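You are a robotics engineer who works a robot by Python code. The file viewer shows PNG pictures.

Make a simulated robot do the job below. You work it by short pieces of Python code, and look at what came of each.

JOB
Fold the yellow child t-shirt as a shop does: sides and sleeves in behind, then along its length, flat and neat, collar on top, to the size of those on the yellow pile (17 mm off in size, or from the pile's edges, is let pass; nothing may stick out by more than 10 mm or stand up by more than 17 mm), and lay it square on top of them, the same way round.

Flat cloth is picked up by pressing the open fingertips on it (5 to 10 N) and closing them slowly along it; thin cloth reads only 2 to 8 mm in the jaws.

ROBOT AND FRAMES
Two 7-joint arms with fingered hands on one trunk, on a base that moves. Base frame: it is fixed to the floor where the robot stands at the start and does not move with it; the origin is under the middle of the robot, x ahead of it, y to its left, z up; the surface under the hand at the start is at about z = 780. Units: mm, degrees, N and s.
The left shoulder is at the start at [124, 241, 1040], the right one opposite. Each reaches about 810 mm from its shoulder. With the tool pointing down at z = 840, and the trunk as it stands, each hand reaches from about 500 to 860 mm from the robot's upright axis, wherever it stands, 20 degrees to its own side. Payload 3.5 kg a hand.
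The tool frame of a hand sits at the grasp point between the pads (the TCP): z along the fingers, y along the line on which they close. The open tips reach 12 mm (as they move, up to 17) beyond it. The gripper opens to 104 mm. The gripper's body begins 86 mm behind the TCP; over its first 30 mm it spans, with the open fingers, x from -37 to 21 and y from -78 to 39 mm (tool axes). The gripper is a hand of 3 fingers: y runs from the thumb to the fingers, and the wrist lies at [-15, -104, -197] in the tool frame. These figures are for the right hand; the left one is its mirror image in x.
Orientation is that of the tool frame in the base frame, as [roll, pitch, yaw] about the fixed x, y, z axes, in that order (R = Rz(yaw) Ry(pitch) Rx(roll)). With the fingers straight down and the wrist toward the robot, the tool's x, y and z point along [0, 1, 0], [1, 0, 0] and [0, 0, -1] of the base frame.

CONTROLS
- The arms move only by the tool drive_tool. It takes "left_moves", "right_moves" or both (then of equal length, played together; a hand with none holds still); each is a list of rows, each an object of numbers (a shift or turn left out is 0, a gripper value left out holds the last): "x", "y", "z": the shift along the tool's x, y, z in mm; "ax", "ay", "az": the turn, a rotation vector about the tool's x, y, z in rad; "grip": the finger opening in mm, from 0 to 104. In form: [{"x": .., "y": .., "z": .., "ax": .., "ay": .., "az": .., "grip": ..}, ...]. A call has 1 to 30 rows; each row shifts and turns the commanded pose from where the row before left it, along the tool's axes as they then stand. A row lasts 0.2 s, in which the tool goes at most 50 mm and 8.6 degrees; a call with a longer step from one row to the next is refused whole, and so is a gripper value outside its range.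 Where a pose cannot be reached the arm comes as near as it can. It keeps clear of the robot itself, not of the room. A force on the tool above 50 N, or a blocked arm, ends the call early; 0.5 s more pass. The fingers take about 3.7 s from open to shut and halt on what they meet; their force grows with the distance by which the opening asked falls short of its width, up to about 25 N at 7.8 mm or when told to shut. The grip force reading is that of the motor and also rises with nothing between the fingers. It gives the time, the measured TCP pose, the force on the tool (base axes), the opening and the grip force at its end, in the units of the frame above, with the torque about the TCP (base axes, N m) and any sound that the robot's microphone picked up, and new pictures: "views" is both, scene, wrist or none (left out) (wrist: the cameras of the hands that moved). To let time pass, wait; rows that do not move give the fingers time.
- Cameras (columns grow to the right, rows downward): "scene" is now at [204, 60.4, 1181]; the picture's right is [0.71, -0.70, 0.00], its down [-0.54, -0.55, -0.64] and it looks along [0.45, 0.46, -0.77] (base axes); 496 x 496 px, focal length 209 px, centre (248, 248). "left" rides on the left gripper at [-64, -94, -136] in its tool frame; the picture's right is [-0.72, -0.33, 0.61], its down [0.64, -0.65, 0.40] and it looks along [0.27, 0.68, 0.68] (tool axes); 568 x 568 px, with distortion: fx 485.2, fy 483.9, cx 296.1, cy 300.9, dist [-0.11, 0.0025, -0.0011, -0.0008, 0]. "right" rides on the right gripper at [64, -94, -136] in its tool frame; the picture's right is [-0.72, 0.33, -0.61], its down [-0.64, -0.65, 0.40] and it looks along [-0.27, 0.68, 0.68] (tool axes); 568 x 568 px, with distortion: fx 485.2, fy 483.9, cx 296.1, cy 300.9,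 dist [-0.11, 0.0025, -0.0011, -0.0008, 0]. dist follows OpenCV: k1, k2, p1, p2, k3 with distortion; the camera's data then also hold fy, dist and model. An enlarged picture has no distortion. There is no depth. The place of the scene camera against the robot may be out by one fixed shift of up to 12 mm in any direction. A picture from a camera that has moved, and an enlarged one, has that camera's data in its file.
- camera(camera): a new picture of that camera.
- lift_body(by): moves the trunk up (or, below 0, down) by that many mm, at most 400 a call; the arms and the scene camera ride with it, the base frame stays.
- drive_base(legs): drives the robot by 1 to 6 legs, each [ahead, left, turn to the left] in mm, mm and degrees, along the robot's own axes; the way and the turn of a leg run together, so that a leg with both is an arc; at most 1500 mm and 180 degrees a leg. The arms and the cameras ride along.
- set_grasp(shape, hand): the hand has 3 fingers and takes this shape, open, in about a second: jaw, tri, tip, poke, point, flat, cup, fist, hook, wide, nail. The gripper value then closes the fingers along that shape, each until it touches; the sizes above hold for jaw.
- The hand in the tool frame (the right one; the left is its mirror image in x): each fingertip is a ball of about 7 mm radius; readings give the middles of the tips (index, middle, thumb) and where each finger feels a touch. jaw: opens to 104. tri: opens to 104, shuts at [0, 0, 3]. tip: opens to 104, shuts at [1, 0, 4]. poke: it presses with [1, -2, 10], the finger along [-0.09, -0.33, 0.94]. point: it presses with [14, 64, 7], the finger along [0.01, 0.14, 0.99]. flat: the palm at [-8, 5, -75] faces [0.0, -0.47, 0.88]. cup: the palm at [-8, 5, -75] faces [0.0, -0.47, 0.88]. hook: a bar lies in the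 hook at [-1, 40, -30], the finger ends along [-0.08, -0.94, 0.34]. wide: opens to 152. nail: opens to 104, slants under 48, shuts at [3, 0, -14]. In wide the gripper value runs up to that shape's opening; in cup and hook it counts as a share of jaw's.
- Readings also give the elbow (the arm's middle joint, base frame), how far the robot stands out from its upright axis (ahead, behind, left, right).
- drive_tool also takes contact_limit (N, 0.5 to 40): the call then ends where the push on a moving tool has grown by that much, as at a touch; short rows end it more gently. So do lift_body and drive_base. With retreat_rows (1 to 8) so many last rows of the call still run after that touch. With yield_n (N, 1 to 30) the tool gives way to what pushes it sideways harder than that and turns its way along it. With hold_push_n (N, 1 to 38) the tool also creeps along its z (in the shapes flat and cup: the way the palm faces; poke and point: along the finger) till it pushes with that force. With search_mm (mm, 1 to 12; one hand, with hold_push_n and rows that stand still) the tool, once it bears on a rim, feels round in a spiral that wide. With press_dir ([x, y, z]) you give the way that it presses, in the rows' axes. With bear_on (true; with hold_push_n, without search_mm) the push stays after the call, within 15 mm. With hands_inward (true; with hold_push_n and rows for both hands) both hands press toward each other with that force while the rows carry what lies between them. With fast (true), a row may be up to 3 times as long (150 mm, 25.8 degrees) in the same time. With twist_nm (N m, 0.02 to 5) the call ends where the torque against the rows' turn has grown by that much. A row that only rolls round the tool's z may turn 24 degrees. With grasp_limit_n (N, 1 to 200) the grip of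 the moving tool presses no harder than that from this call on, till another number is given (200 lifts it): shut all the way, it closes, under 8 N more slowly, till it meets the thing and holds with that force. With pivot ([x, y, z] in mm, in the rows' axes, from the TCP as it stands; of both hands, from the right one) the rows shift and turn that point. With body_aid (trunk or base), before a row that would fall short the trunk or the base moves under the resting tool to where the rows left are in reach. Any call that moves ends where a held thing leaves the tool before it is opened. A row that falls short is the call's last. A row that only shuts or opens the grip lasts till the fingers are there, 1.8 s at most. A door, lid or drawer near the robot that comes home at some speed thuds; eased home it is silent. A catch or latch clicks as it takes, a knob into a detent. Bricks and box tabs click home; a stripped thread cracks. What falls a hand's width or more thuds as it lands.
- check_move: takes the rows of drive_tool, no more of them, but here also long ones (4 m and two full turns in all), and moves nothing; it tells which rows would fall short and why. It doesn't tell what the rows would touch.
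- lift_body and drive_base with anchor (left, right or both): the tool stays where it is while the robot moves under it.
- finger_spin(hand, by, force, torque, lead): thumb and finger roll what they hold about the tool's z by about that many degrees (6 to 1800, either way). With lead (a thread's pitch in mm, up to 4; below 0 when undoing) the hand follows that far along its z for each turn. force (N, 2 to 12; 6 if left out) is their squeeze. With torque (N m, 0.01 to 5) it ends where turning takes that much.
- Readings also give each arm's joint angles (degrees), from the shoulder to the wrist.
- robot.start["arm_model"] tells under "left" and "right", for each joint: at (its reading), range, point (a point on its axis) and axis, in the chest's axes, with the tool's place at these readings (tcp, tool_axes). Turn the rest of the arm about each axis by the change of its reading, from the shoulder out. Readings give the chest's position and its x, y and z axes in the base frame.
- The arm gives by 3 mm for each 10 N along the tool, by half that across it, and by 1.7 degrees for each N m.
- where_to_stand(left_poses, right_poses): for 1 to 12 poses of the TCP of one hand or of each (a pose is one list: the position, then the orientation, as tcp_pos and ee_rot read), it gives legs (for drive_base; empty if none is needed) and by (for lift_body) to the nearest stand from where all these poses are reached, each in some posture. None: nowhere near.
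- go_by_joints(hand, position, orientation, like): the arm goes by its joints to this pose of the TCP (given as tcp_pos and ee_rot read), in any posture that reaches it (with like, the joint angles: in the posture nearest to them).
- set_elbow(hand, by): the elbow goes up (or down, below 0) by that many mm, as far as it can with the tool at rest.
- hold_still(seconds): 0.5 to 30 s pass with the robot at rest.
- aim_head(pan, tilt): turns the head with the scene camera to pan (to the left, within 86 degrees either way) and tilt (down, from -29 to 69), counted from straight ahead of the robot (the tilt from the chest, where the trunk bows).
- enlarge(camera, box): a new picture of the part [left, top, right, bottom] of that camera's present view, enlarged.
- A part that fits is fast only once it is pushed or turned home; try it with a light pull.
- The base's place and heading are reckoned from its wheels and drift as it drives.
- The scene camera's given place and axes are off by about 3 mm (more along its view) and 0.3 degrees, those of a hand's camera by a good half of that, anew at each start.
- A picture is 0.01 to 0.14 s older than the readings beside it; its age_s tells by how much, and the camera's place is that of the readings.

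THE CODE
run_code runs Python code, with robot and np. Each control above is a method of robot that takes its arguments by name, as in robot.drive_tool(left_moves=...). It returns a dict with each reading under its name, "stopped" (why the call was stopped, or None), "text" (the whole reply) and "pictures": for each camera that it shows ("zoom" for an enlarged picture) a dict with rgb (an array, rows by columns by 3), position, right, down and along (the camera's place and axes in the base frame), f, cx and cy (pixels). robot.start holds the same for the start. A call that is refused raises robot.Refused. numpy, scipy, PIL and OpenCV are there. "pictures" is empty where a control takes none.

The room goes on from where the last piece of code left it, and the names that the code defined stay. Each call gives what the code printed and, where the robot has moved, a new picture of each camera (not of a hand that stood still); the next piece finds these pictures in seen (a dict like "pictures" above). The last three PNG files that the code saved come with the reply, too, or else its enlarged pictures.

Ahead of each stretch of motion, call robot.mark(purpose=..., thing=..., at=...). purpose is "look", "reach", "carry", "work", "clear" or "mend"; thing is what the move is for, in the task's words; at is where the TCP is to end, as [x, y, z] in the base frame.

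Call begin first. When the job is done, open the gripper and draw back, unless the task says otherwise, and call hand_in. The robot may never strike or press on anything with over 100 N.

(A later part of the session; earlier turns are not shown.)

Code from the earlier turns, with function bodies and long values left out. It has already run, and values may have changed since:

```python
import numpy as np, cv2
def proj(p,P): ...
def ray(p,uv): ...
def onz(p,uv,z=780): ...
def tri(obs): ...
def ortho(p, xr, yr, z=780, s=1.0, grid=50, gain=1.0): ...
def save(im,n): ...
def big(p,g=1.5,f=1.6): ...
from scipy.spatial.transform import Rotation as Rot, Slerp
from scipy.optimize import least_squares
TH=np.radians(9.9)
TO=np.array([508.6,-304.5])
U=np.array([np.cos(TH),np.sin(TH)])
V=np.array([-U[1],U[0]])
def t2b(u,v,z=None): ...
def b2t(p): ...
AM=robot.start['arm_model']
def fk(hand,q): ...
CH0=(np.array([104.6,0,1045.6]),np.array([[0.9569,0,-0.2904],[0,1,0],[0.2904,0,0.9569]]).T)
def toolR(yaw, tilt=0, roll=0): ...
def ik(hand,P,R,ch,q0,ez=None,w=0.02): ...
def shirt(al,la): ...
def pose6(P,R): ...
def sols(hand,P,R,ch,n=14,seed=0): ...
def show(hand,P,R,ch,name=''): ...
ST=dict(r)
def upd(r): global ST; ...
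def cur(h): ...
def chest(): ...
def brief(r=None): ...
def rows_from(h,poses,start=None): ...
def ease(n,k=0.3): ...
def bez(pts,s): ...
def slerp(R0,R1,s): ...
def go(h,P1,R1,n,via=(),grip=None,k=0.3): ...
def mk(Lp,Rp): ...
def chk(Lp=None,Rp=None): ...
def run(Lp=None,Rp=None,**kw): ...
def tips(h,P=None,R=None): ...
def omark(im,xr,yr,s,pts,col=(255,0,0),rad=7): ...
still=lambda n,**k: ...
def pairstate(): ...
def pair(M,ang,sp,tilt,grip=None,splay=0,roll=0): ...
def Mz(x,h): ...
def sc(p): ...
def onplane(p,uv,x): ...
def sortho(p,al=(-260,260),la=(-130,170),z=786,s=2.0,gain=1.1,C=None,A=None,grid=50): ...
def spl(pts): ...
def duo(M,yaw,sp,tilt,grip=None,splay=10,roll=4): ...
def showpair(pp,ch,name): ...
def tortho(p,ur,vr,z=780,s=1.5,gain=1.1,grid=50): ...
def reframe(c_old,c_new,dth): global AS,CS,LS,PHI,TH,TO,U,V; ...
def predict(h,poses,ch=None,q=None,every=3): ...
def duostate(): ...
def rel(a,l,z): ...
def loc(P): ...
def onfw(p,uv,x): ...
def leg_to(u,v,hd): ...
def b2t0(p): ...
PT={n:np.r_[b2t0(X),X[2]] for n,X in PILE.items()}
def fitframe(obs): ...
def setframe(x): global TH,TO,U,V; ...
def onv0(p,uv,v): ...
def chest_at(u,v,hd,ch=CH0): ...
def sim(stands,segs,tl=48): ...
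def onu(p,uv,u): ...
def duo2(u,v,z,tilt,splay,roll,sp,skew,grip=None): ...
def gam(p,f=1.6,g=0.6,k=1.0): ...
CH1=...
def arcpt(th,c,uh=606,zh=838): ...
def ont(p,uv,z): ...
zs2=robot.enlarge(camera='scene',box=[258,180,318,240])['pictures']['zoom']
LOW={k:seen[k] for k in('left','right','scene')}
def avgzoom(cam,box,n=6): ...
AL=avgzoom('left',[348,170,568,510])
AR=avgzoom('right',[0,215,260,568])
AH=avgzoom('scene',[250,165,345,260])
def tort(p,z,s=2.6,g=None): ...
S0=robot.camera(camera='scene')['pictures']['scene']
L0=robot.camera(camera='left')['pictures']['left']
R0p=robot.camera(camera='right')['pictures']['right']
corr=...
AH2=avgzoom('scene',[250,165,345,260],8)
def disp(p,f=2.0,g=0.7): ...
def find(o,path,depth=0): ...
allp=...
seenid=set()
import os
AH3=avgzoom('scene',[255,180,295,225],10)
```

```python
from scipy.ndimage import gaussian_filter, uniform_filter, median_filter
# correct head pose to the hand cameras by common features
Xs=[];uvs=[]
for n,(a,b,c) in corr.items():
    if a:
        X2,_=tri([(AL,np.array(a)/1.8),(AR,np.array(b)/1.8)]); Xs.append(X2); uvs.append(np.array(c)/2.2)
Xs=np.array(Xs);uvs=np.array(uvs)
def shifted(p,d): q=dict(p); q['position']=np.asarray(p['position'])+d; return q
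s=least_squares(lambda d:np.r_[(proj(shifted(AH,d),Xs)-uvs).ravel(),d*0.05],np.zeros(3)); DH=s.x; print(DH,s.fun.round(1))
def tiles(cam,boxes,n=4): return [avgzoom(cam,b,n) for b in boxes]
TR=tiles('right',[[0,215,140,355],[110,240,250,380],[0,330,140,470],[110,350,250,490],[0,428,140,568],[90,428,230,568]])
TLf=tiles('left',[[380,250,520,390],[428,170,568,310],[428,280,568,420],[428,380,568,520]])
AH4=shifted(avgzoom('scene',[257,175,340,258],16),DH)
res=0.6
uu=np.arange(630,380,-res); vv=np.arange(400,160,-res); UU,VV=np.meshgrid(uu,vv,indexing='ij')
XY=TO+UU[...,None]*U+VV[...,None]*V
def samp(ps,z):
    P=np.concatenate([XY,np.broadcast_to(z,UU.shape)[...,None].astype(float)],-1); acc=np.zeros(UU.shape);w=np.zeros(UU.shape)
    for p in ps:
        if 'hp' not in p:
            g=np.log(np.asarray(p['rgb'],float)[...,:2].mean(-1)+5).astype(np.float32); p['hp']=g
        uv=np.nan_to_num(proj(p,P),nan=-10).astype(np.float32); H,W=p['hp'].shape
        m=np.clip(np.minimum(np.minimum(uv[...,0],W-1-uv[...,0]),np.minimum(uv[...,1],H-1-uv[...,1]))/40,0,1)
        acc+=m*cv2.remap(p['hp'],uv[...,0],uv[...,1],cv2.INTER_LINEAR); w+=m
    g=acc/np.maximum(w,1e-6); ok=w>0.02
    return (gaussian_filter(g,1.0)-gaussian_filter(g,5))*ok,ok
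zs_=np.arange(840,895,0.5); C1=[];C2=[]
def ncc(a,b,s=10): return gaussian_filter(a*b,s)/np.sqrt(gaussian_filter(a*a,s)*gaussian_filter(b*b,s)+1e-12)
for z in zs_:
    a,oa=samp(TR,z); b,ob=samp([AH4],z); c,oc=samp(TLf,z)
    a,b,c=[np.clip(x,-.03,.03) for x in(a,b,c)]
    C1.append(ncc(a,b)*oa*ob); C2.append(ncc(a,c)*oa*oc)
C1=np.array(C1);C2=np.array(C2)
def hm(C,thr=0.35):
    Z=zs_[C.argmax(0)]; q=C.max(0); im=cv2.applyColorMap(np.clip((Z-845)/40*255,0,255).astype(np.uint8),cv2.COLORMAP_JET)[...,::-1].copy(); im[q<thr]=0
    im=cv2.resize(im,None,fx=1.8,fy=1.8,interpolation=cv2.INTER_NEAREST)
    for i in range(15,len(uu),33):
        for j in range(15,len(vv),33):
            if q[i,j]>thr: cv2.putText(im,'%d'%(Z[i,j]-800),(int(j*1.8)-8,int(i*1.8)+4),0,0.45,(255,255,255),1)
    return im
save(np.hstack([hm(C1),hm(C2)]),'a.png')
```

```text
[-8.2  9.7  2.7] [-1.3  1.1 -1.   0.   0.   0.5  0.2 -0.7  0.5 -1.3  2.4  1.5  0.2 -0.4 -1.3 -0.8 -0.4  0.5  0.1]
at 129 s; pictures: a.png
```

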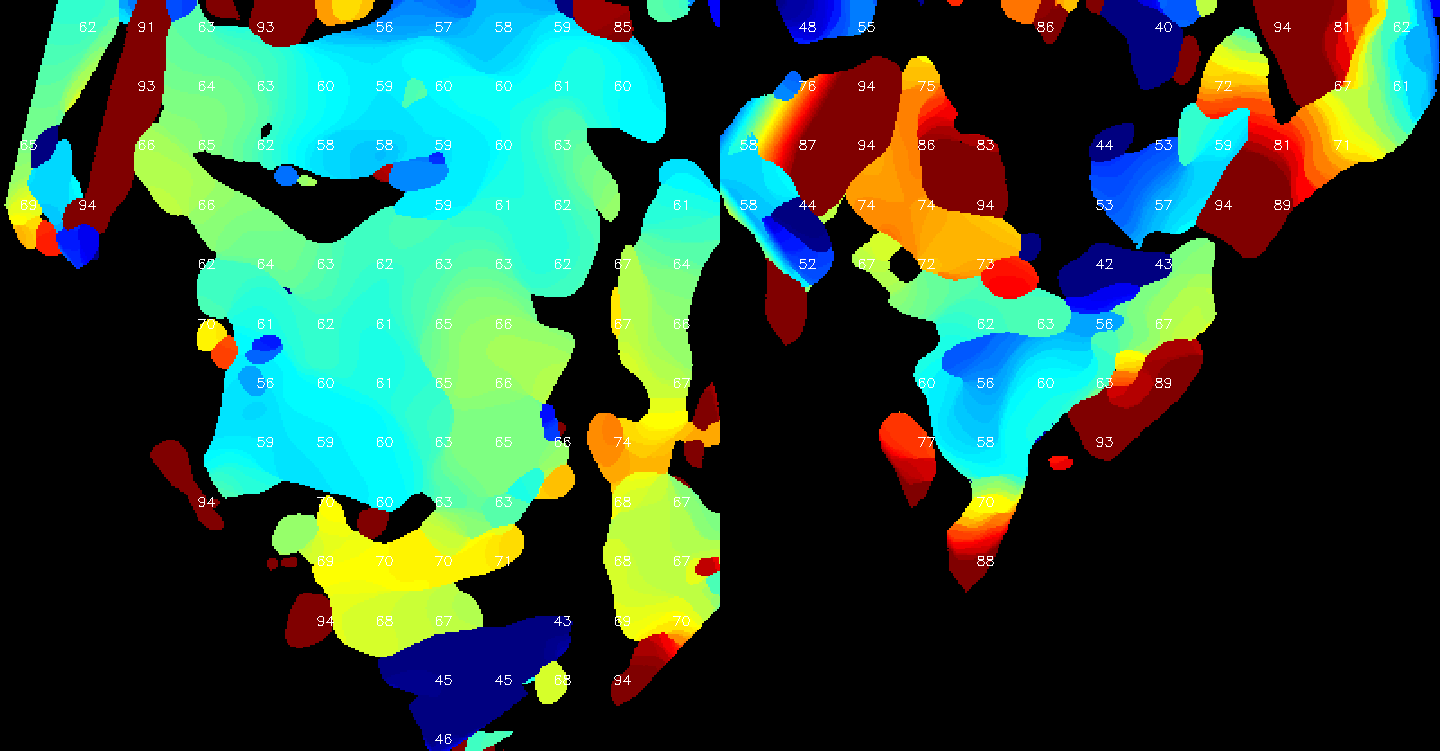

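```python
print('CH0',CH0,'\nCH1',CH1)
for h in('left','right'):
    print(h,np.round(AM[h]['range']).tolist())
    p,r_,pts=fk(h,np.array(ST[h+'_joint angles'])); print(np.round(pts), np.round(np.linalg.norm(np.diff(pts,axis=0),axis=1)), np.linalg.norm(p-pts[-1]))
for n in ['CS','AS','LS','PHI','YP']:
    print(n,globals().get(n))
# pile edges as the hand cameras see them
save(np.hstack([tort(L0,835,2.4),tort(R0p,835,2.4)]),'a.png')
```

```text
CH0 (array([ 104.6,    0. , 1045.6]), array([[ 1. ,  0. ,  0.3],
       [ 0. ,  1. ,  0. ],
       [-0.3,  0. ,  1. ]])) 
CH1 (array([ 110.9,    0.1, 1032.1]), array([[ 1. ,  0. ,  0.3],
       [-0. ,  1. , -0. ],
       [-0.3,  0. ,  1. ]]))
left [[-66.0, 170.0], [-23.0, 147.0], [-147.0, 147.0], [2.0, 144.0], [-164.0, 164.0], [-115.0, 115.0], [-172.0, 172.0]]
[[ 20. 174.   0.]
 [ 20. 240.   0.]
 [104. 247.  32.]
 [299. 235. 117.]
 [360. 180. 163.]
 [438.  32. 252.]
 [491.  38. 239.]] [ 67.  91. 213.  94. 189.  55.] 169.76348252789825
right [[-66.0, 170.0], [-23.0, 147.0], [-147.0, 147.0], [2.0, 144.0], [-164.0, 164.0], [-115.0, 115.0], [-172.0, 172.0]]
[[  20. -174.    0.]
 [  20. -240.    0.]
 [  82. -263.   62.]
 [ 244. -296.  196.]
 [ 329. -282.  234.]
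 [ 502. -214.  267.]
 [ 552. -195.  255.]] [ 67.  91. 213.  94. 189.  55.] 169.7058042613746
CS [719.8 454.2]
AS [0.1 1. ]
LS [ 1.  -0.1]
PHI 84.68592516570963
YP 11.160602538267316
at 129 s; pictures: a.png
```

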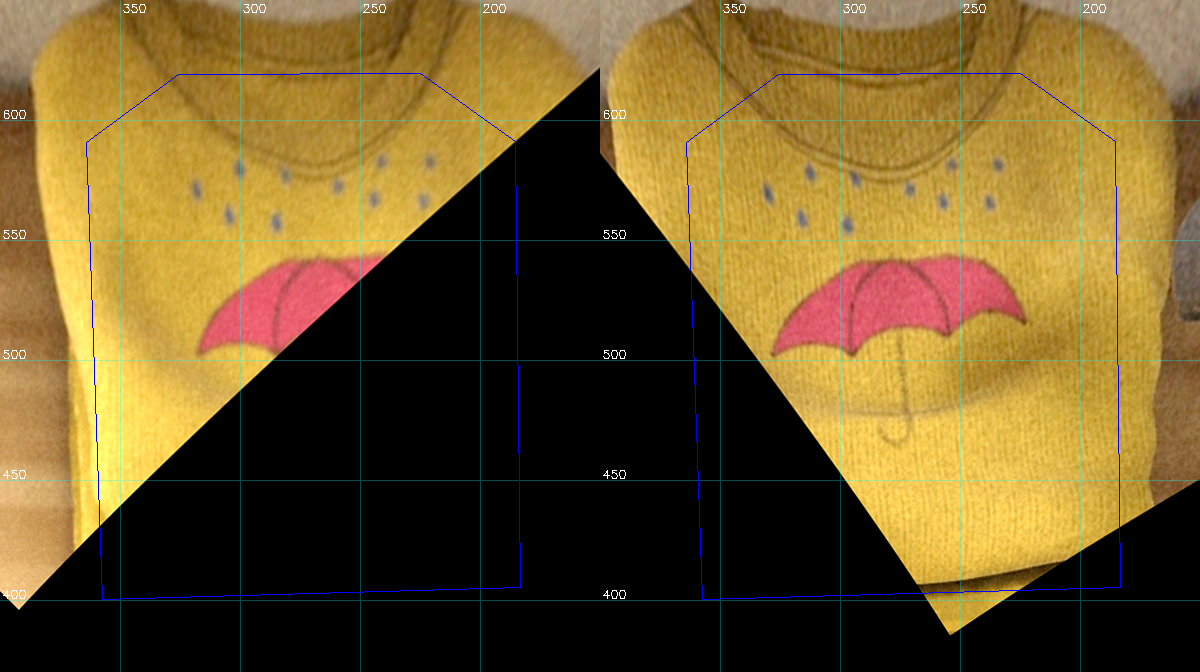

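```python
def TRot(yaw,tilt=0,lean=0):
    # yaw in table frame; tilt about tool x; lean: extra turn about the table's v axis, fingers toward +u
    R=toolR(yaw+np.degrees(TH),tilt,0)
    return Rot.from_rotvec(-np.radians(lean)*np.array([*V,0])).as_matrix()@R
qR0=np.array(ST['right_joint angles']); qL0=np.array(ST['left_joint angles'])
def best(h,P,R,ch,seeds):
    out=[ik(h,P,R,ch,np.array(s,float),w=0.003) for s in seeds]
    return min(out,key=lambda o:o[1])
sR=[qR0,[100,10,-70,40,40,-60,50]]; sL=[qL0]
for st in [(-215,500,-10),(-215,560,-12),(-215,620,-15),(-215,520,0)]:
    ch=chest_at(*st,CH1); print('stand',st)
    for yaw in(45,70,90):
        row=[]
        for lean in(20,30,40,50):
            q,e,pts=best('right',t2b(560,370,860),TRot(yaw,-10,lean),ch,sR); row.append('%2.0f:e%3.0f el%3.0f v%3.0f'%(lean,e,q[3],b2t(pts[3])[1]))
        print('  R yaw',yaw,' | '.join(row))
    for yaw in(-45,-70,-90):
        row=[]
        for lean in(0,15,30,45):
            q,e,pts=best('left',t2b(575,358,852),TRot(yaw,35,lean),ch,sL); row.append('%2.0f:e%3.0f el%3.0f'%(lean,e,q[3]))
        print('  L yaw',yaw,' | '.join(row))
```

```text
stand (-215, 500, -10)
  R yaw 45 20:e  3 el 11 v277 | 30:e  0 el 47 v205 | 40:e  0 el 61 v158 | 50:e  0 el 69 v139
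  R yaw 70 20:e 33 el 11 v271 | 30:e  0 el 26 v240 | 40:e  0 el 51 v189 | 50:e  0 el 63 v147
  R yaw 90 20:e 59 el 11 v270 | 30:e 19 el 11 v272 | 40:e  0 el 38 v213 | 50:e  0 el 56 v178
  L yaw -45  0:e  0 el 58 | 15:e  0 el 64 | 30:e  0 el 64 | 45:e  0 el 57
  L yaw -70  0:e 13 el 11 | 15:e  0 el 33 | 30:e  0 el 44 | 45:e  0 el 48
  L yaw -90  0:e 85 el 11 | 15:e 56 el 11 | 30:e 29 el 11 | 45:e  5 el 11
stand (-215, 560, -12)
  R yaw 45 20:e  9 el 11 v305 | 30:e  0 el 44 v239 | 40:e  0 el 59 v191 | 50:e  0 el 67 v168
  R yaw 70 20:e 40 el 11 v300 | 30:e  2 el 11 v299 | 40:e  0 el 47 v218 | 50:e  0 el 60 v195
  R yaw 90 20:e 66 el 11 v300 | 30:e 26 el 11 v300 | 40:e  0 el 32 v252 | 50:e  0 el 53 v207
  L yaw -45  0:e  0 el 49 | 15:e  0 el 56 | 30:e  0 el 56 | 45:e  0 el 48
  L yaw -70  0:e 25 el 11 | 15:e  1 el 11 | 30:e  0 el 35 | 45:e  0 el 39
  L yaw -90  0:e 95 el 11 | 15:e 67 el 11 | 30:e 40 el 11 | 45:e 17 el 11
stand (-215, 620, -15)
  R yaw 45 20:e 27 el 11 v333 | 30:e  0 el 30 v289 | 40:e  0 el 51 v247 | 50:e  0 el 60 v255
  R yaw 70 20:e 58 el 11 v329 | 30:e 20 el 11 v328 | 40:e  0 el 34 v272 | 50:e  0 el 52 v229
  R yaw 90 20:e 84 el 11 v331 | 30:e 45 el 11 v329 | 40:e  8 el 11 v327 | 50:e  0 el 42 v254
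  L yaw -45  0:e  0 el 37 | 15:e  0 el 46 | 30:e  0 el 45 | 45:e  0 el 35
  L yaw -70  0:e 38 el 11 | 15:e 15 el 11 | 30:e  0 el 16 | 45:e  0 el 27
  L yaw -90  0:e104 el 11 | 15:e 77 el 11 | 30:e 51 el 11 | 45:e 29 el 11
stand (-215, 520, 0)
  R yaw 45 20:e  0 el 56 v213 | 30:e  0 el 70 v159 | 40:e  0 el 80 v134 | 50:e  0 el 86 v121
  R yaw 70 20:e  0 el 39 v230 | 30:e  0 el 60 v189 | 40:e  0 el 72 v176 | 50:e  0 el 81 v125
  R yaw 90 20:e  7 el 11 v291 | 30:e  0 el 48 v211 | 40:e  0 el 65 v178 | 50:e  0 el 76 v168
  L yaw -45  0:e 10 el 11 | 15:e  0 el 28 | 30:e  0 el 29 | 45:e  7 el 11
  L yaw -70  0:e 73 el 11 | 15:e 50 el 11 | 30:e 33 el 11 | 45:e 27 el 11
  L yaw -90  0:e143 el 11 | 15:e115 el 11 | 30:e 88 el 11 | 45:e 66 el 11
at 129 s; pictures: none, as the robot has not moved
```

```python
def TT(yaw,tilt=0,roll=0): return toolR(yaw+np.degrees(TH),tilt,roll)
for st in [(-210,500,-5),(-212,500,-10),(-205,520,0),(-215,480,-15),(-215,540,-17),(-225,560,6)]:
    ch=chest_at(*st,CH1); print('stand',st)
    for yaw in(50,65,80):
        row=[]
        for ro in(-10,-20,-30,-40):
            q,e,pts=best('right',t2b(552,372,860),TT(yaw,-3,ro),ch,sR); row.append('%3.0f:e%3.0f el%3.0f v%3.0f'%(ro,e,q[3],b2t(pts[3])[1]))
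        print('  R yaw',yaw,' | '.join(row),q.round())
    for yaw in(-35,-50,-65):
        row=[]
        for ti,ro in((10,10),(10,25),(20,10),(20,25),(20,40)):
            q,e,pts=best('left',t2b(572,360,853),TT(yaw,ti,ro),ch,sL); row.append('%d,%d:e%3.0f el%3.0f'%(ti,ro,e,q[3]))
        print('  L yaw',yaw,' | '.join(row),q.round())
Hs=robot.camera(camera='scene')['pictures']['scene']
print(robot.start.keys())
```

```text
stand (-210, 500, -5)
  R yaw 50 -10:e  0 el 11 v282 | -20:e  0 el 44 v233 | -30:e  0 el 57 v198 | -40:e  0 el 66 v186 [105.  12. -85.  66.  50. -56.  -7.]
  R yaw 65 -10:e 19 el 11 v273 | -20:e  0 el 36 v229 | -30:e  0 el 55 v205 | -40:e  0 el 67 v208 [ 132.    7. -138.   67.  105.  -17.  -22.]
  R yaw 80 -10:e 42 el 11 v266 | -20:e  5 el 11 v269 | -30:e  0 el 47 v193 | -40:e  0 el 62 v167 [ 123.   15. -121.   62.  124.  -24.  -66.]
  L yaw -35 10,10:e 11 el 11 | 10,25:e 14 el 20 | 20,10:e  0 el 40 | 20,25:e  0 el 37 | 20,40:e  6 el 29 [101. -21. -90.  29.  18. -55.  39.]
  L yaw -50 10,10:e 15 el 11 | 10,25:e  0 el 22 | 20,10:e  0 el 35 | 20,25:e  0 el 46 | 20,40:e  0 el 48 [101.  -8. -91.  48.  21. -47.  34.]
  L yaw -65 10,10:e 32 el 11 | 10,25:e  0 el 22 | 20,10:e  8 el 11 | 20,25:e  0 el 43 | 20,40:e  0 el 54 [103.   0. -93.  54.  31. -32.  23.]
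stand (-212, 500, -10)
  R yaw 50 -10:e 29 el 11 v277 | -20:e  3 el 11 v289 | -30:e  0 el 41 v236 | -40:e  0 el 53 v210 [104.   1. -83.  53.  51. -53. -14.]
  R yaw 65 -10:e 47 el 11 v268 | -20:e 14 el 11 v276 | -30:e  0 el 38 v229 | -40:e  0 el 55 v213 [ 126.   -0. -130.   55.  113.  -22.  -35.]
  R yaw 80 -10:e 70 el 11 v261 | -20:e 33 el 11 v265 | -30:e  0 el 22 v243 | -40:e  0 el 49 v186 [ 118.    5. -116.   49.  128.  -30.  -74.]
  L yaw -35 10,10:e  0 el 35 | 10,25:e  0 el 34 | 20,10:e  0 el 54 | 20,25:e  0 el 53 | 20,40:e  0 el 45 [101.  -9. -91.  45.  17. -63.  43.]
  L yaw -50 10,10:e  0 el 31 | 10,25:e  0 el 45 | 20,10:e  0 el 51 | 20,25:e  0 el 58 | 20,40:e  0 el 60 [ 98.   3. -85.  60.  16. -53.  34.]
  L yaw -65 10,10:e  7 el 11 | 10,25:e  0 el 45 | 20,10:e  0 el 37 | 20,25:e  0 el 56 | 20,40:e  0 el 65 [101.  11. -89.  65.  26. -37.  25.]
stand (-205, 520, 0)
  R yaw 50 -10:e  0 el 47 v226 | -20:e  0 el 61 v225 | -30:e  0 el 71 v180 | -40:e  0 el 78 v233 [ 137.   12. -143.   78.   73.  -26.   24.]
  R yaw 65 -10:e  0 el 34 v239 | -20:e  0 el 55 v205 | -30:e  0 el 68 v198 | -40:e  0 el 79 v150 [102.  31. -81.  79.  60. -50. -25.]
  R yaw 80 -10:e 12 el 11 v281 | -20:e  0 el 44 v213 | -30:e  0 el 62 v178 | -40:e  0 el 74 v161 [ 128.   27. -127.   74.  121.  -20.  -62.]
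  L yaw -35 10,10:e 51 el 23 | 10,25:e 61 el 31 | 20,10:e 19 el 24 | 20,25:e 33 el 32 | 20,40:e 59 el 39 [100. -21. -90.  39.  15. -55.  42.]
  L yaw -50 10,10:e 50 el 17 | 10,25:e 39 el 26 | 20,10:e 19 el 16 | 20,25:e 10 el 25 | 20,40:e 17 el 33 [101. -21. -90.  33.  22. -40.  30.]
  L yaw -65 10,10:e 64 el 12 | 10,25:e 34 el 19 | 20,10:e 40 el 11 | 20,25:e  8 el 16 | 20,40:e  0 el 33 [101. -17. -89.  33.  39. -25.   8.]
stand (-215, 480, -15)
  R yaw 50 -10:e 62 el 11 v262 | -20:e 37 el 11 v273 | -30:e 14 el 16 v274 | -40:e  0 el 28 v256 [105. -18. -79.  28.  55. -48. -26.]
  R yaw 65 -10:e 79 el 11 v253 | -20:e 47 el 11 v261 | -30:e 16 el 11 v269 | -40:e  0 el 34 v224 [103. -12. -74.  34.  67. -45. -49.]
  R yaw 80 -10:e102 el 11 v246 | -20:e 66 el 11 v251 | -30:e 30 el 11 v254 | -40:e  0 el 23 v232 [ 112.  -13. -112.   23.  136.  -39.  -88.]
  L yaw -35 10,10:e  0 el 56 | 10,25:e  0 el 56 | 20,10:e  0 el 68 | 20,25:e  0 el 68 | 20,40:e  0 el 63 [102.   7. -91.  63.  17. -70.  46.]
  L yaw -50 10,10:e  0 el 53 | 10,25:e  0 el 62 | 20,10:e  0 el 65 | 20,25:e  0 el 72 | 20,40:e  0 el 74 [101.  17. -91.  74.  18. -57.  40.]
  L yaw -65 10,10:e  0 el 43 | 10,25:e  0 el 61 | 20,10:e  0 el 55 | 20,25:e  0 el 69 | 20,40:e  0 el 77 [ 97.  24. -84.  77.  23. -41.  24.]
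stand (-215, 540, -17)
  R yaw 50 -10:e 66 el 11 v292 | -20:e 38 el 11 v303 | -30:e 12 el 11 v314 | -40:e  0 el 33 v272 [104. -12. -78.  33.  57. -47. -31.]
  R yaw 65 -10:e 85 el 11 v284 | -20:e 51 el 11 v291 | -30:e 18 el 11 v298 | -40:e  0 el 34 v256 [ 116.   -9. -118.   34.  122.  -31.  -60.]
  R yaw 80 -10:e108 el 11 v278 | -20:e 71 el 11 v281 | -30:e 35 el 11 v284 | -40:e  1 el 11 v286 [108. -14. -89.  11. 119. -48. -98.]
  L yaw -35 10,10:e  0 el 43 | 10,25:e  0 el 40 | 20,10:e  0 el 59 | 20,25:e  0 el 56 | 20,40:e  0 el 48 [101.  -3. -89.  48.  16. -67.  44.]
  L yaw -50 10,10:e  0 el 41 | 10,25:e  0 el 50 | 20,10:e  0 el 57 | 20,25:e  0 el 63 | 20,40:e  0 el 63 [101.   8. -90.  63.  18. -56.  40.]
  L yaw -65 10,10:e  0 el 28 | 10,25:e  0 el 51 | 20,10:e  0 el 47 | 20,25:e  0 el 62 | 20,40:e  0 el 69 [ 98.  16. -84.  69.  22. -42.  25.]
stand (-225, 560, 6)
  R yaw 50 -10:e  0 el 50 v244 | -20:e  0 el 64 v239 | -30:e  0 el 74 v197 | -40:e  0 el 82 v187 [104.  40. -84.  82.  51. -56.  -7.]
  R yaw 65 -10:e  0 el 37 v258 | -20:e  0 el 57 v223 | -30:e  0 el 71 v212 | -40:e  0 el 81 v170 [100.  44. -77.  81.  64. -50. -32.]
  R yaw 80 -10:e  9 el 11 v308 | -20:e  0 el 46 v235 | -30:e  0 el 63 v199 | -40:e  0 el 75 v179 [ 129.   41. -128.   75.  125.  -23.  -72.]
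  L yaw -35 10,10:e144 el 35 | 10,25:e159 el 40 | 20,10:e113 el 35 | 20,25:e131 el 41 | 20,40:e158 el 46 [ 99. -21. -90.  46.  13. -50.  44.]
  L yaw -50 10,10:e139 el 31 | 10,25:e134 el 36 | 20,10:e107 el 30 | 20,25:e105 el 36 | 20,40:e116 el 42 [ 99. -21. -90.  42.  18. -36.  34.]
  L yaw -65 10,10:e147 el 26 | 10,25:e124 el 32 | 20,10:e120 el 25 | 20,25:e 96 el 30 | 20,40:e 87 el 36 [100. -21. -90.  36.  33. -22.  14.]
dict_keys(['stopped', 'text', 'clock', 'left_tcp_pos', 'left_ee_rot', 'left_contact_force', 'left_ft_torque', 'left_finger_gap', 'left_grip_force', 'left_shape', 'left_fingertips', 'left_joint angles', 'left_elbow', 'right_tcp_pos', 'right_ee_rot', 'right_contact_force', 'right_ft_torque', 'right_finger_gap', 'right_grip_force', 'right_shape', 'right_fingertips', 'right_joint angles', 'right_elbow', 'trunk travel left (down, up)', 'robot x, y, heading', 'stands out', 'chest position', 'chest axes', 'head pan, tilt', 'pictures', 'arm_model'])
at 129 s; pictures: none, as the robot has not moved
```

```python
print('trestle foot',ont(S0,(718/2,822/2),0), ont(S0,(880/2,708/2),700))
STAND=(-210,510,-8)
leg=leg_to(*STAND); print(leg)
c0=chest(); c1=chest_at(*STAND,CH1)
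for h in('left','right'):
    P,R=cur(h); P1=c1[1]@c0[1].T@(P-c0[0])+c1[0]; e=c1[1]@c0[1].T@(np.array(ST[h+'_elbow'])-c0[0])+c1[0]
    R1=c1[1]@c0[1].T@R
    print(h,b2t(P1).round(),P1[2].round(),'elbow',b2t(e).round(),e[2].round(),'yaw',np.degrees(np.arctan2(R1[1,1],R1[0,1])-TH).round())
print(robot.start['stands out'])
```

```text
trestle foot [44.2 19.3  0. ] [ 16.  103.9 700. ]
[144.94986772522364, -101.0755000608414, 12.660602538267316]
left [564. 439.] 994.0 elbow [251. 682.] 1052.0 yaw -1.0
right [590. 262.] 994.0 elbow [148. 161.] 1144.0 yaw 15.0
[550.0, 240.0, 600.0, 300.0]
at 129 s; pictures: none, as the robot has not moved
```

```python
robot.mark(purpose='mend',thing='yellow child t-shirt',at=[float(x) for x in t2b(552,372,860)])
r=upd(robot.drive_base(legs=[leg])); brief(r); print(r['stands out'])
r=upd(robot.aim_head(pan=-6,tilt=40)) if False else r
Hs=robot.camera(camera='scene')['pictures']['scene']
print(proj(Hs,[t2b(500,280,860),t2b(682.5,2.3,780)]))
```

```text
t 130.8 stopped None chest [322.3, 163.1, 1032.8] base [211.9, 162.5, 1.8]
  left [986.0, 223.6, 994.5] [157.9, -0.3, 98.9] F [-0.4, 0.1, 0.3] gap 44.6 gf 0.0 q [111.   4. -70.  60.  31. -78.  59.] elb [252. 683.] 1053.0
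  right [1041.8, 54.9, 994.5] [156.0, 0.0, 114.8] F [0.5, -0.4, -0.2] gap 44.2 gf 0.0 q [ 135.   15. -134.   49.  137.  -22.   -4.] elb [149. 161.] 1145.0
[880.0, 240.0, 310.0, 370.0]
[[325.8 229. ]
 [383.1 218.1]]
at 131 s; pictures: scene, right, left
```

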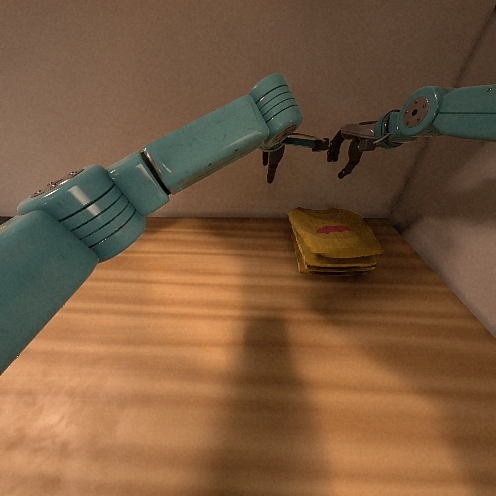

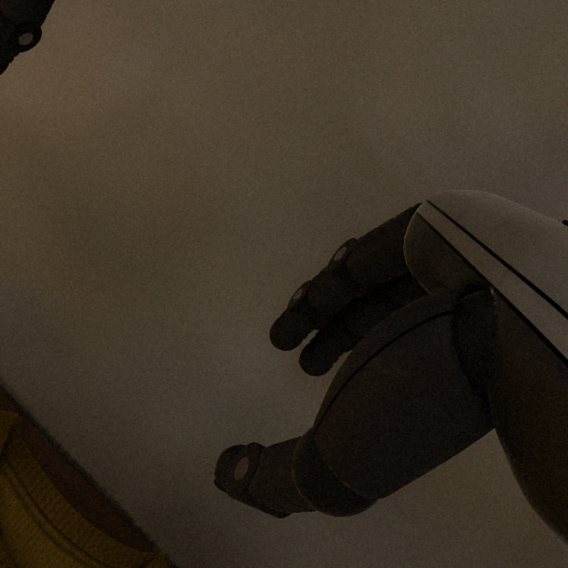

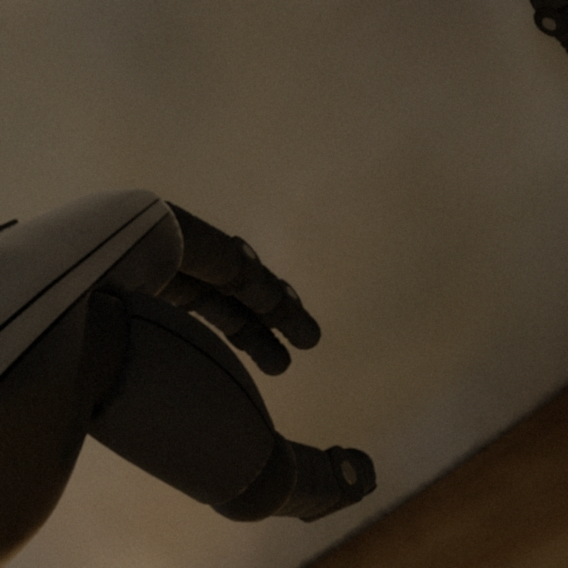

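```python
def Rz3(a): return Rot.from_euler('z',a,degrees=True).as_matrix()
DHR=Rz3(10.7)@DH; print(DHR)
def hc(p): return shifted(p,Rz3(ST['robot x, y, heading'][2])@DHR)
AHold=shifted(AH2,DH); FR_old=(TO.copy(),TH)
LM={n:np.r_[b2t(X),X[2]] for n,X in zip([n for n,c in corr.items() if c[0]],Xs)}
B1=hc(avgzoom('scene',[285,190,385,290],10))
im=disp(B1,2.2)
for n,q in LM.items():
    uv=proj(B1,t2b(*q))*2.2; cv2.circle(im,tuple(int(x) for x in uv),3,(0,0,255),1); print(n,q.round(1),uv.round())
save(im,'a.png')
```

```text
[-9.8  8.   2.7]
cL [619.1 345.9 860.5] [122. 179.]
cR [626.3 237.9 855.7] [483. 181.]
d1 [536.4 324.9 861.8] [259. 330.]
d3 [523.4 295.4 862.7] [386. 354.]
dR [543.6 239.7 864.3] [578. 306.]
umbL [477.3 323.6 860.4] [318. 467.]
ribL [477.5 293.4 859.6] [442. 469.]
ribR [482.7 257.5 862.4] [585. 447.]
at 131 s; pictures: a.png
```

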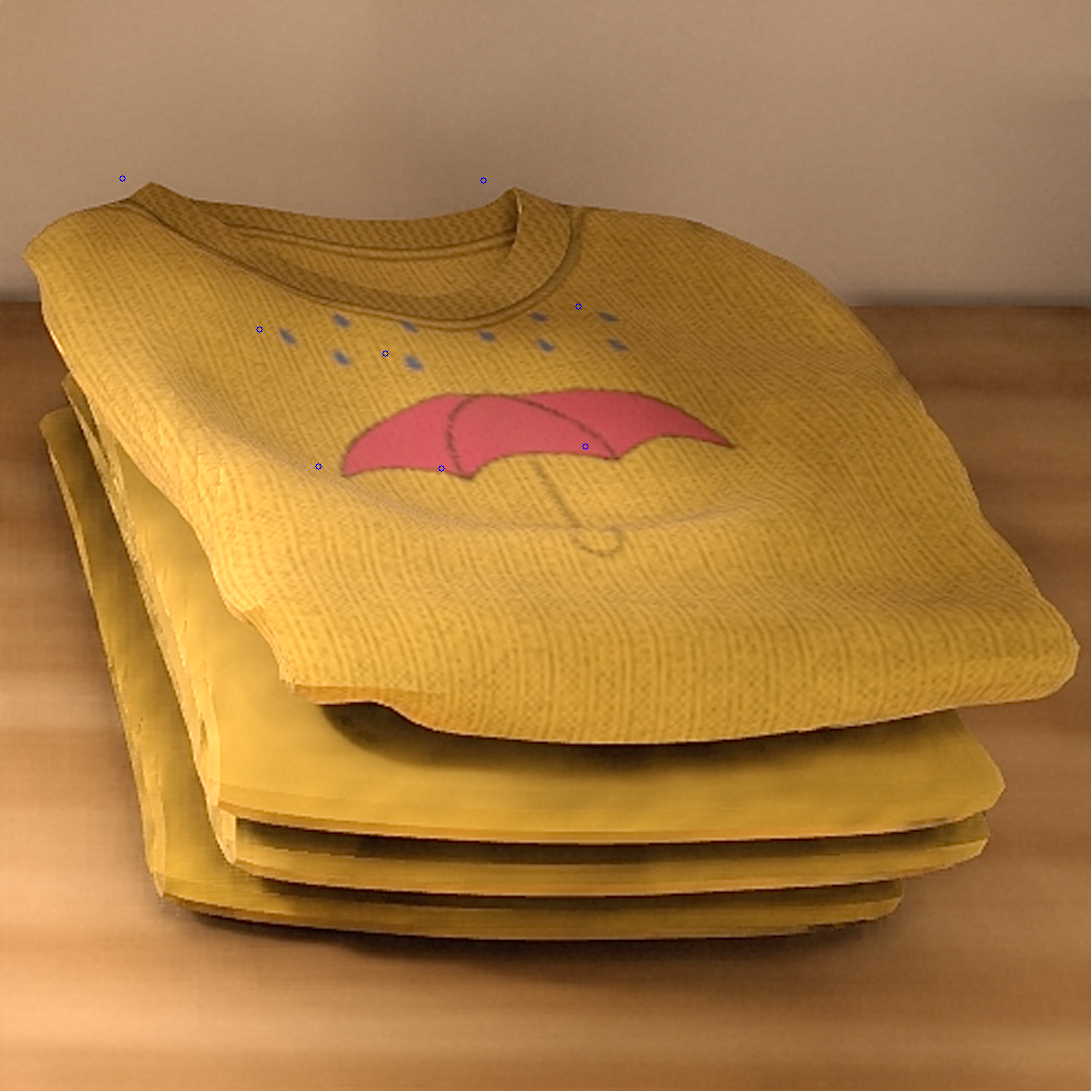

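```python
uvB={'cL':(153,182),'cR':(515,187),'d1':(287,336),'d3':(413,363),'dR':(608,317),'umbL':(342,476),'ribL':(469,478),'ribR':(616,458)}
def fitfr(obs,dth=0.0,sig=0.3):
    def f(x):
        c,s=np.cos(x[2]),np.sin(x[2]); o=[]
        for p,uv,q in obs:
            X=np.array([x[0]+c*q[0]-s*q[1],x[1]+s*q[0]+c*q[1],q[2]]); oo,d=ray(p,uv); e=(X-oo)-((X-oo)@d)*d; o+=list(e)
        return np.r_[o,(np.degrees(x[2]-TH)-dth)/sig]
    s=least_squares(f,[*TO,TH]); print('fit',s.x[:2].round(1),np.degrees(s.x[2]).round(2),'res',np.abs(s.fun).max().round(1)); return s.x
x=fitfr([(B1,np.array(uv)/2.2,LM[n]) for n,uv in uvB.items()],dth=-0.5)
def reframe(p,old,new):
    # express a picture taken under frame 'old' in the base coordinates of frame 'new'
    R=Rz3(np.degrees(new[1]-old[1])); q=dict(p)
    q['position']=R@(np.asarray(p['position'])-[*old[0],0])+[*new[0],0]
    for k in('right','down','along'): q[k]=R@np.asarray(p[k])
    return q
setframe(x); FR1=(TO.copy(),TH)
Ao=reframe(AHold,FR_old,FR1)
cc={'topNL':((327,634),(219,797)),'topNR':((871,551),(1004,786)),'midNL':((342,688),(233,858)),'midNR':((864,597),(989,838)),'botNL':((288,731),(163,893)),'botNR':((813,657),(902,902)),'botFL':((118,420),(41,424)),'pkNL':((372,536),(292,688)),'pkNR':((906,445),(1078,655)),'pkFL':((92,275),(23,254))}
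for n,(a,b) in cc.items():
    X,res_=tri([(Ao,np.array(a)/2.0),(B1,np.array(b)/2.2)]); print(n,b2t(X).round(1),X[2].round(1),np.round(res_,1),' PT',PT.get(n), ' on z',ont(B1,np.array(b)/2.2,PT[n][2]).round(1) if n in PT else '')
print('base',b2t(ST['robot x, y, heading'][:2]),ST['robot x, y, heading'][2]-np.degrees(TH))
```

```text
fit [ 497.7 -308.8] 9.24 res 0.7
topNL [400.2 363.5] 827.0 [0.3 0.3]  PT [400.1 357.2 830.7]  on z [396.3 364.6 830.7]
topNR [402.3 188.1] 830.3 [0.1 0.1]  PT [405.1 183.2 833.3]  on z [399.2 190.5 833.3]
midNL [402.6 355.7] 805.0 [0.1 0.1]  PT [398.6 348.9 809.1]  on z [398.5 357.2 809.1]
midNR [405.1 182.9] 811.1 [0.4 0.4]  PT [405.3 175.4 811. ]  on z [405.1 182.5 811. ]
botNL [410.8 367.6] 784.8 [0.5 0.5]  PT [409.9 359.6 786.2]  on z [409.  367.7 786.2]
botNR [402.5 197. ] 792.3 [0.3 0.3]  PT [407.9 185.9 788.5]  on z [406.  193.8 788.5]
botFL [584.3 374.8] 800.6 [0.2 0.2]  PT None  on z 
pkNL [403.8 352. ] 856.6 [0.1 0.1]  PT None  on z 
pkNR [413.6 178.3] 859.4 [0.2 0.2]  PT None  on z 
pkFL [583.2 387. ] 858.3 [0. 0.]  PT None  on z 
base [-206.5  511. ] -7.436834881760018
at 131 s; pictures: none, as the robot has not moved
```

```python
PT2={'NL':(399,364,829),'NR':(402,189,831),'FL':(589,371,835),'FR':(589,192,835),'botNL':(410.5,367.6,785),'midNL':(402,356,806),'midNR':(405,182.7,811),'botFL':(584.3,374.8,800.6),'topNL':(400,363.6,827.5),'topNR':(402,188.4,830.5)}
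RR1=TT(62,-3,-27); RL1=TT(-55,15,15)
n=11
Rp=go('right',t2b(552,372,900),RR1,n,via=[t2b(545,330,985)],grip=50)
Lp=go('left',t2b(545,535,890),RL1,n,via=[t2b(540,520,990)],grip=44)
chk(Lp,Rp); predict('left',Lp); predict('right',Rp)
def campose(h,P,R):
    s=-1 if h=='left' else 1
    pos=np.array([64*s,-94,-136.]); 
    rt=np.array([-0.72,0.33*s,-0.61*s]); dn=np.array([-0.64*s,-0.65,0.40]); al=np.array([-0.27*s,0.68,0.68])
    return dict(position=P+R@pos,right=R@rt,down=R@dn,along=R@al,f=485.2,fy=483.9,cx=296.1,cy=300.9,dist=[-0.11,0.0025,-0.0011,-0.0008,0])
for h,pp in(('left',Lp[-1]),('right',Rp[-1])):
    c=campose(h,pp[0],pp[1]); print(h,b2t(c['position']).round(),c['position'][2].round(),proj(c,[t2b(580,380,858),t2b(550,385,858),t2b(400,360,850)]).round())
    T=np.array(ST[h+'_fingertips'])@pp[1].T+pp[0]; print([np.r_[b2t(t),t[2]].round() for t in T])
```

```text
left_moves max step 18.8 mm 6.0 deg
right_moves max step 18.5 mm 6.4 deg
every row is in reach
left fingertips at the last pose, as now bent (base frame): [[967.0, 282.0, 892.0], [978.0, 295.0, 897.0], [931.0, 327.0, 880.0]]
right fingertips at the last pose, as now bent (base frame): [[989.0, 175.0, 892.0], [1003.0, 170.0, 900.0], [974.0, 118.0, 899.0]]
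  left 2 [109.  14. -70.  73.  37. -74.  50.] err 0 elb [255. 739.] 1041
  left 5 [105.  26. -69.  82.  47. -64.  31.] err 0 elb [247. 800.] 1021
  left 8 [100.  31. -69.  81.  62. -53.   5.] err 0 elb [237. 829.] 999
  left 10 [ 98.  32. -69.  78.  67. -51.  -4.] err 0 elb [235. 831.] 991
  right 2 [ 136.   15. -132.   54.  135.  -25.  -12.] err 0 elb [152. 163.] 1152
  right 5 [ 135.   12. -128.   55.  132.  -31.  -26.] err 0 elb [159. 178.] 1147
  right 8 [ 129.    6. -125.   49.  130.  -38.  -42.] err 0 elb [175. 208.] 1122
  right 10 [ 127.    3. -124.   45.  130.  -40.  -47.] err 0 elb [181. 222.] 1110
left [396. 578.] 977.0 [[378. 162.]
 [413. 142.]
 [ nan -79.]]
[array([559., 508., 892.]), array([571., 518., 897.]), array([529., 559., 880.])]
right [405. 349.] 997.0 [[238. 384.]
 [197. 356.]
 [ nan 266.]]
[array([563., 400., 892.]), array([576., 393., 900.]), array([540., 345., 899.])]
at 131 s; pictures: scene
```

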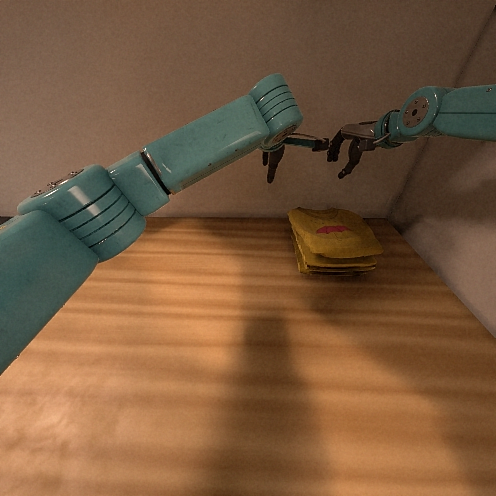

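```python
robot.mark(purpose='mend',thing='yellow child t-shirt',at=[float(x) for x in t2b(552,372,900)])
r=run(Lp,Rp)
ZL=avgzoom('left',[290,40,530,280],8); ZR=avgzoom('right',[90,230,330,470],8); ZH=hc(avgzoom('scene',[265,165,350,250],8))
save(np.hstack([disp(ZL,1.5),disp(ZR,1.5)]),'a.png'); save(disp(ZH,1.8),'b.png')
```

```text
t 133.5 stopped None chest [322.4, 162.9, 1033.5] base [212.3, 162.1, 1.9]
  left [950.3, 307.0, 890.4] [164.6, -14.7, 48.1] F [-0.5, 0.2, 0.3] gap 44.6 gf 0.1 q [ 98.  32. -69.  78.  67. -51.  -5.] elb [235. 831.] 992.0
  right [982.7, 146.9, 900.3] [-176.3, 27.0, 163.1] F [-0.6, -0.5, 0.4] gap 49.2 gf 0.0 q [ 124.    5. -115.   45.  119.  -43.  -44.] elb [183. 215.] 1098.0
at 133 s; pictures: scene, right, left, a.png, b.png
```

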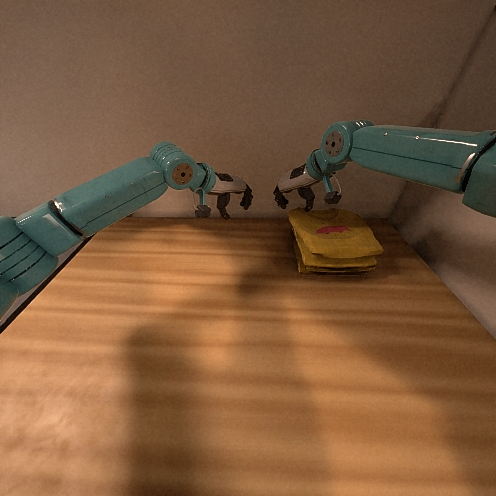

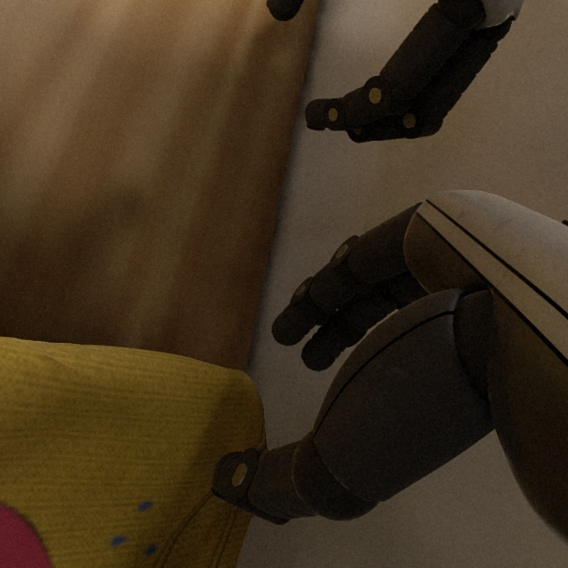

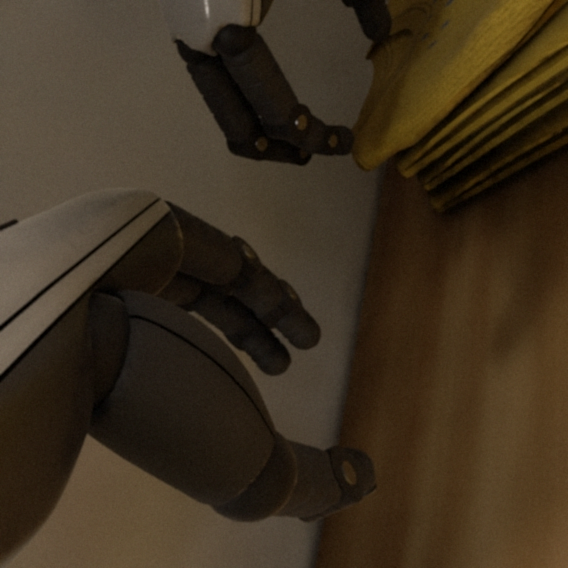

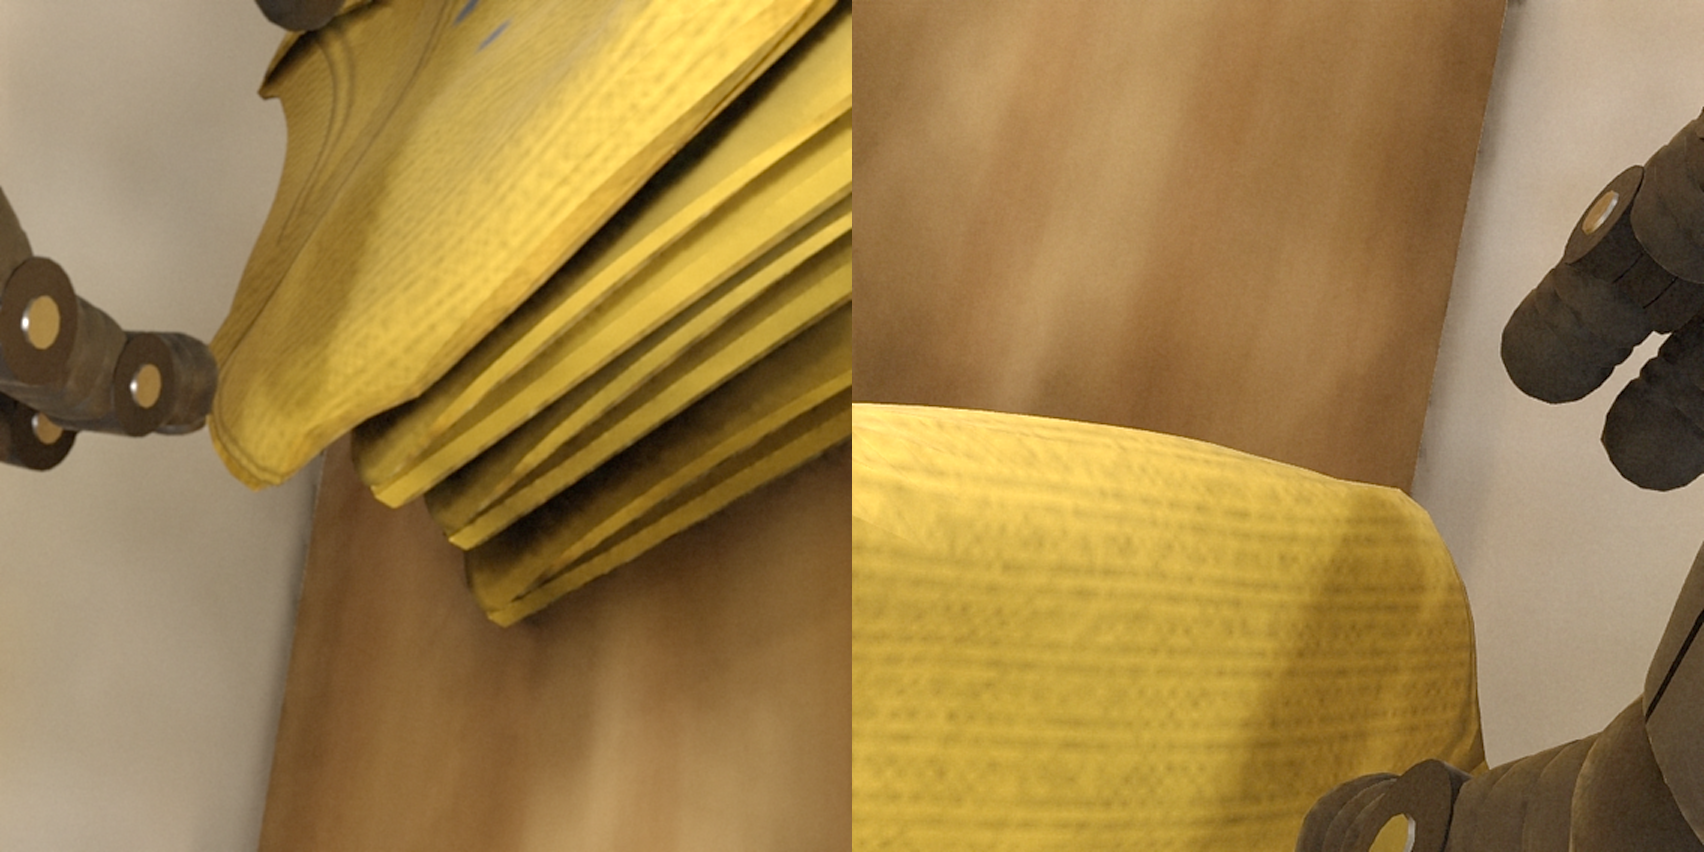

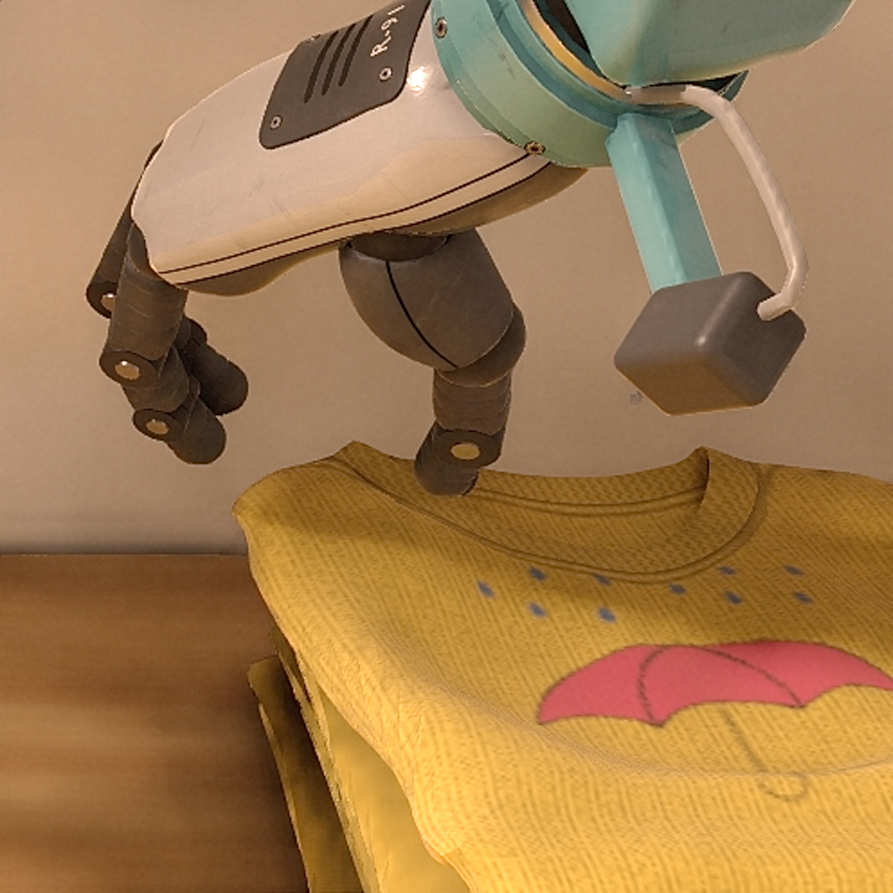

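```python
def onv(p,uv,v):
    o,d=ray(p,uv); n=np.array([*V,0]); t=(v-(o-[*TO,0])@n)/(d@n); X=o+t*d; return np.r_[b2t(X),X[2]]
X,res_=tri([(ZL,np.array((258,488))/1.5),(ZR,np.array((546,488))/1.5)]); print('corner',b2t(X),X[2],res_)
X,res_=tri([(ZL,np.array((258,488))/1.5),(ZH,np.array((234,512))/1.8)]); print('corner L+H',b2t(X),X[2],res_)
X,res_=tri([(ZL,np.array((259,93))/1.5),(ZH,np.array((705,447))/1.8)]); print('cR L+H',b2t(X),X[2],res_)
for uv in[(330,440),(420,397),(520,300),(650,175),(780,40)]: print('lower edge',[onv(ZL,np.array(uv)/1.5,v).round() for v in(370,380)])
for uv in[(0,404),(200,420),(350,440),(480,478)]: print('outline',ont(ZR,np.array(uv)/1.5,856).round())
for uv in[(390,505),(460,547),(500,625)]: print('pile corner',[onv(ZL,np.array(uv)/1.5,v).round() for v in(365,372)])
```

```text
corner [583.8 387.3] 860.4868572590972 [2.887794169191626, 2.887794169191627]
corner L+H [585.8 385.9] 859.2126891091783 [2.90202489240867, 2.9020248924085035]
cR L+H [626.7 237.5] 856.8843780192205 [1.4519195291757632, 1.4519195291756004]
lower edge [array([584., 370., 851.]), array([575., 380., 857.])]
lower edge [array([565., 370., 847.]), array([557., 380., 853.])]
lower edge [array([540., 370., 850.]), array([533., 380., 856.])]
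lower edge [array([512., 370., 853.]), array([506., 380., 859.])]
lower edge [array([488., 370., 857.]), array([484., 380., 863.])]
outline [501. 374. 856.]
outline [524. 380. 856.]
outline [547. 384. 856.]
outline [571. 385. 856.]
pile corner [array([593., 365., 828.]), array([587., 372., 833.])]
pile corner [array([593., 365., 811.]), array([586., 372., 816.])]
pile corner [array([604., 365., 788.]), array([598., 372., 794.])]
at 133 s; pictures: none, as the robot has not moved
```

```python
RR2=TT(64,-16,-27)
Rp=go('right',t2b(555,378,855),RR2,6,via=[t2b(554,380,880)],grip=46)
chk(None,Rp); print(predict('right',Rp))
r=run(None,Rp,contact_limit=3.5)
print([np.r_[b2t(t),t[2]].round() for t in tips('right')], r.get('right_touch'))
ZL=avgzoom('left',[290,40,530,280],6); ZR=avgzoom('right',[120,260,360,500],6)
save(np.hstack([disp(ZL,1.5),disp(ZR,1.5)]),'a.png')
```

```text
right_moves max step 9.9 mm 2.7 deg
right hand would fall short: row 6 (row 6: the arm is stretched; short by 3.0 mm and 1.0 degrees; the last pose is in reach with the trunk moved by -50.0 mm; with body_aid the robot looks for a place from which the rows are in reach)
right fingertips at the last pose, as now bent (base frame): [[990.0, 182.0, 840.0], [1005.0, 180.0, 848.0], [977.0, 122.0, 861.0]]
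  right 2 [ 120.   -2. -116.   34.  119.  -50.  -50.] err 0 elb [190. 253.] 1079
  right 5 [ 113.  -14. -115.   11.  120.  -58.  -61.] err 3 elb [188. 311.] 1044
[ 113.5  -13.6 -115.2   11.3  119.6  -58.4  -60.7]
t 135.9 stopped None chest [322.6, 162.8, 1033.2] base [212.3, 162.1, 1.9]
  left [950.3, 306.6, 890.1] [164.6, -14.7, 48.2] F [-0.2, 0.3, 0.0] gap 44.6 gf 0.1 q [ 98.  32. -69.  78.  67. -51.  -4.] elb [236. 831.] 992.0
  right [984.3, 152.8, 857.9] [-163.5, 26.1, 170.3] F [-0.6, -0.2, 1.2] gap 45.6 gf 0.0 q [ 112.  -16. -109.    6.  116.  -60.  -64.] elb [186. 323.] 1040.0
[array([563., 403., 844.]), array([578., 399., 852.]), array([542., 350., 863.])] None
at 137 s; pictures: scene, right, a.png
```

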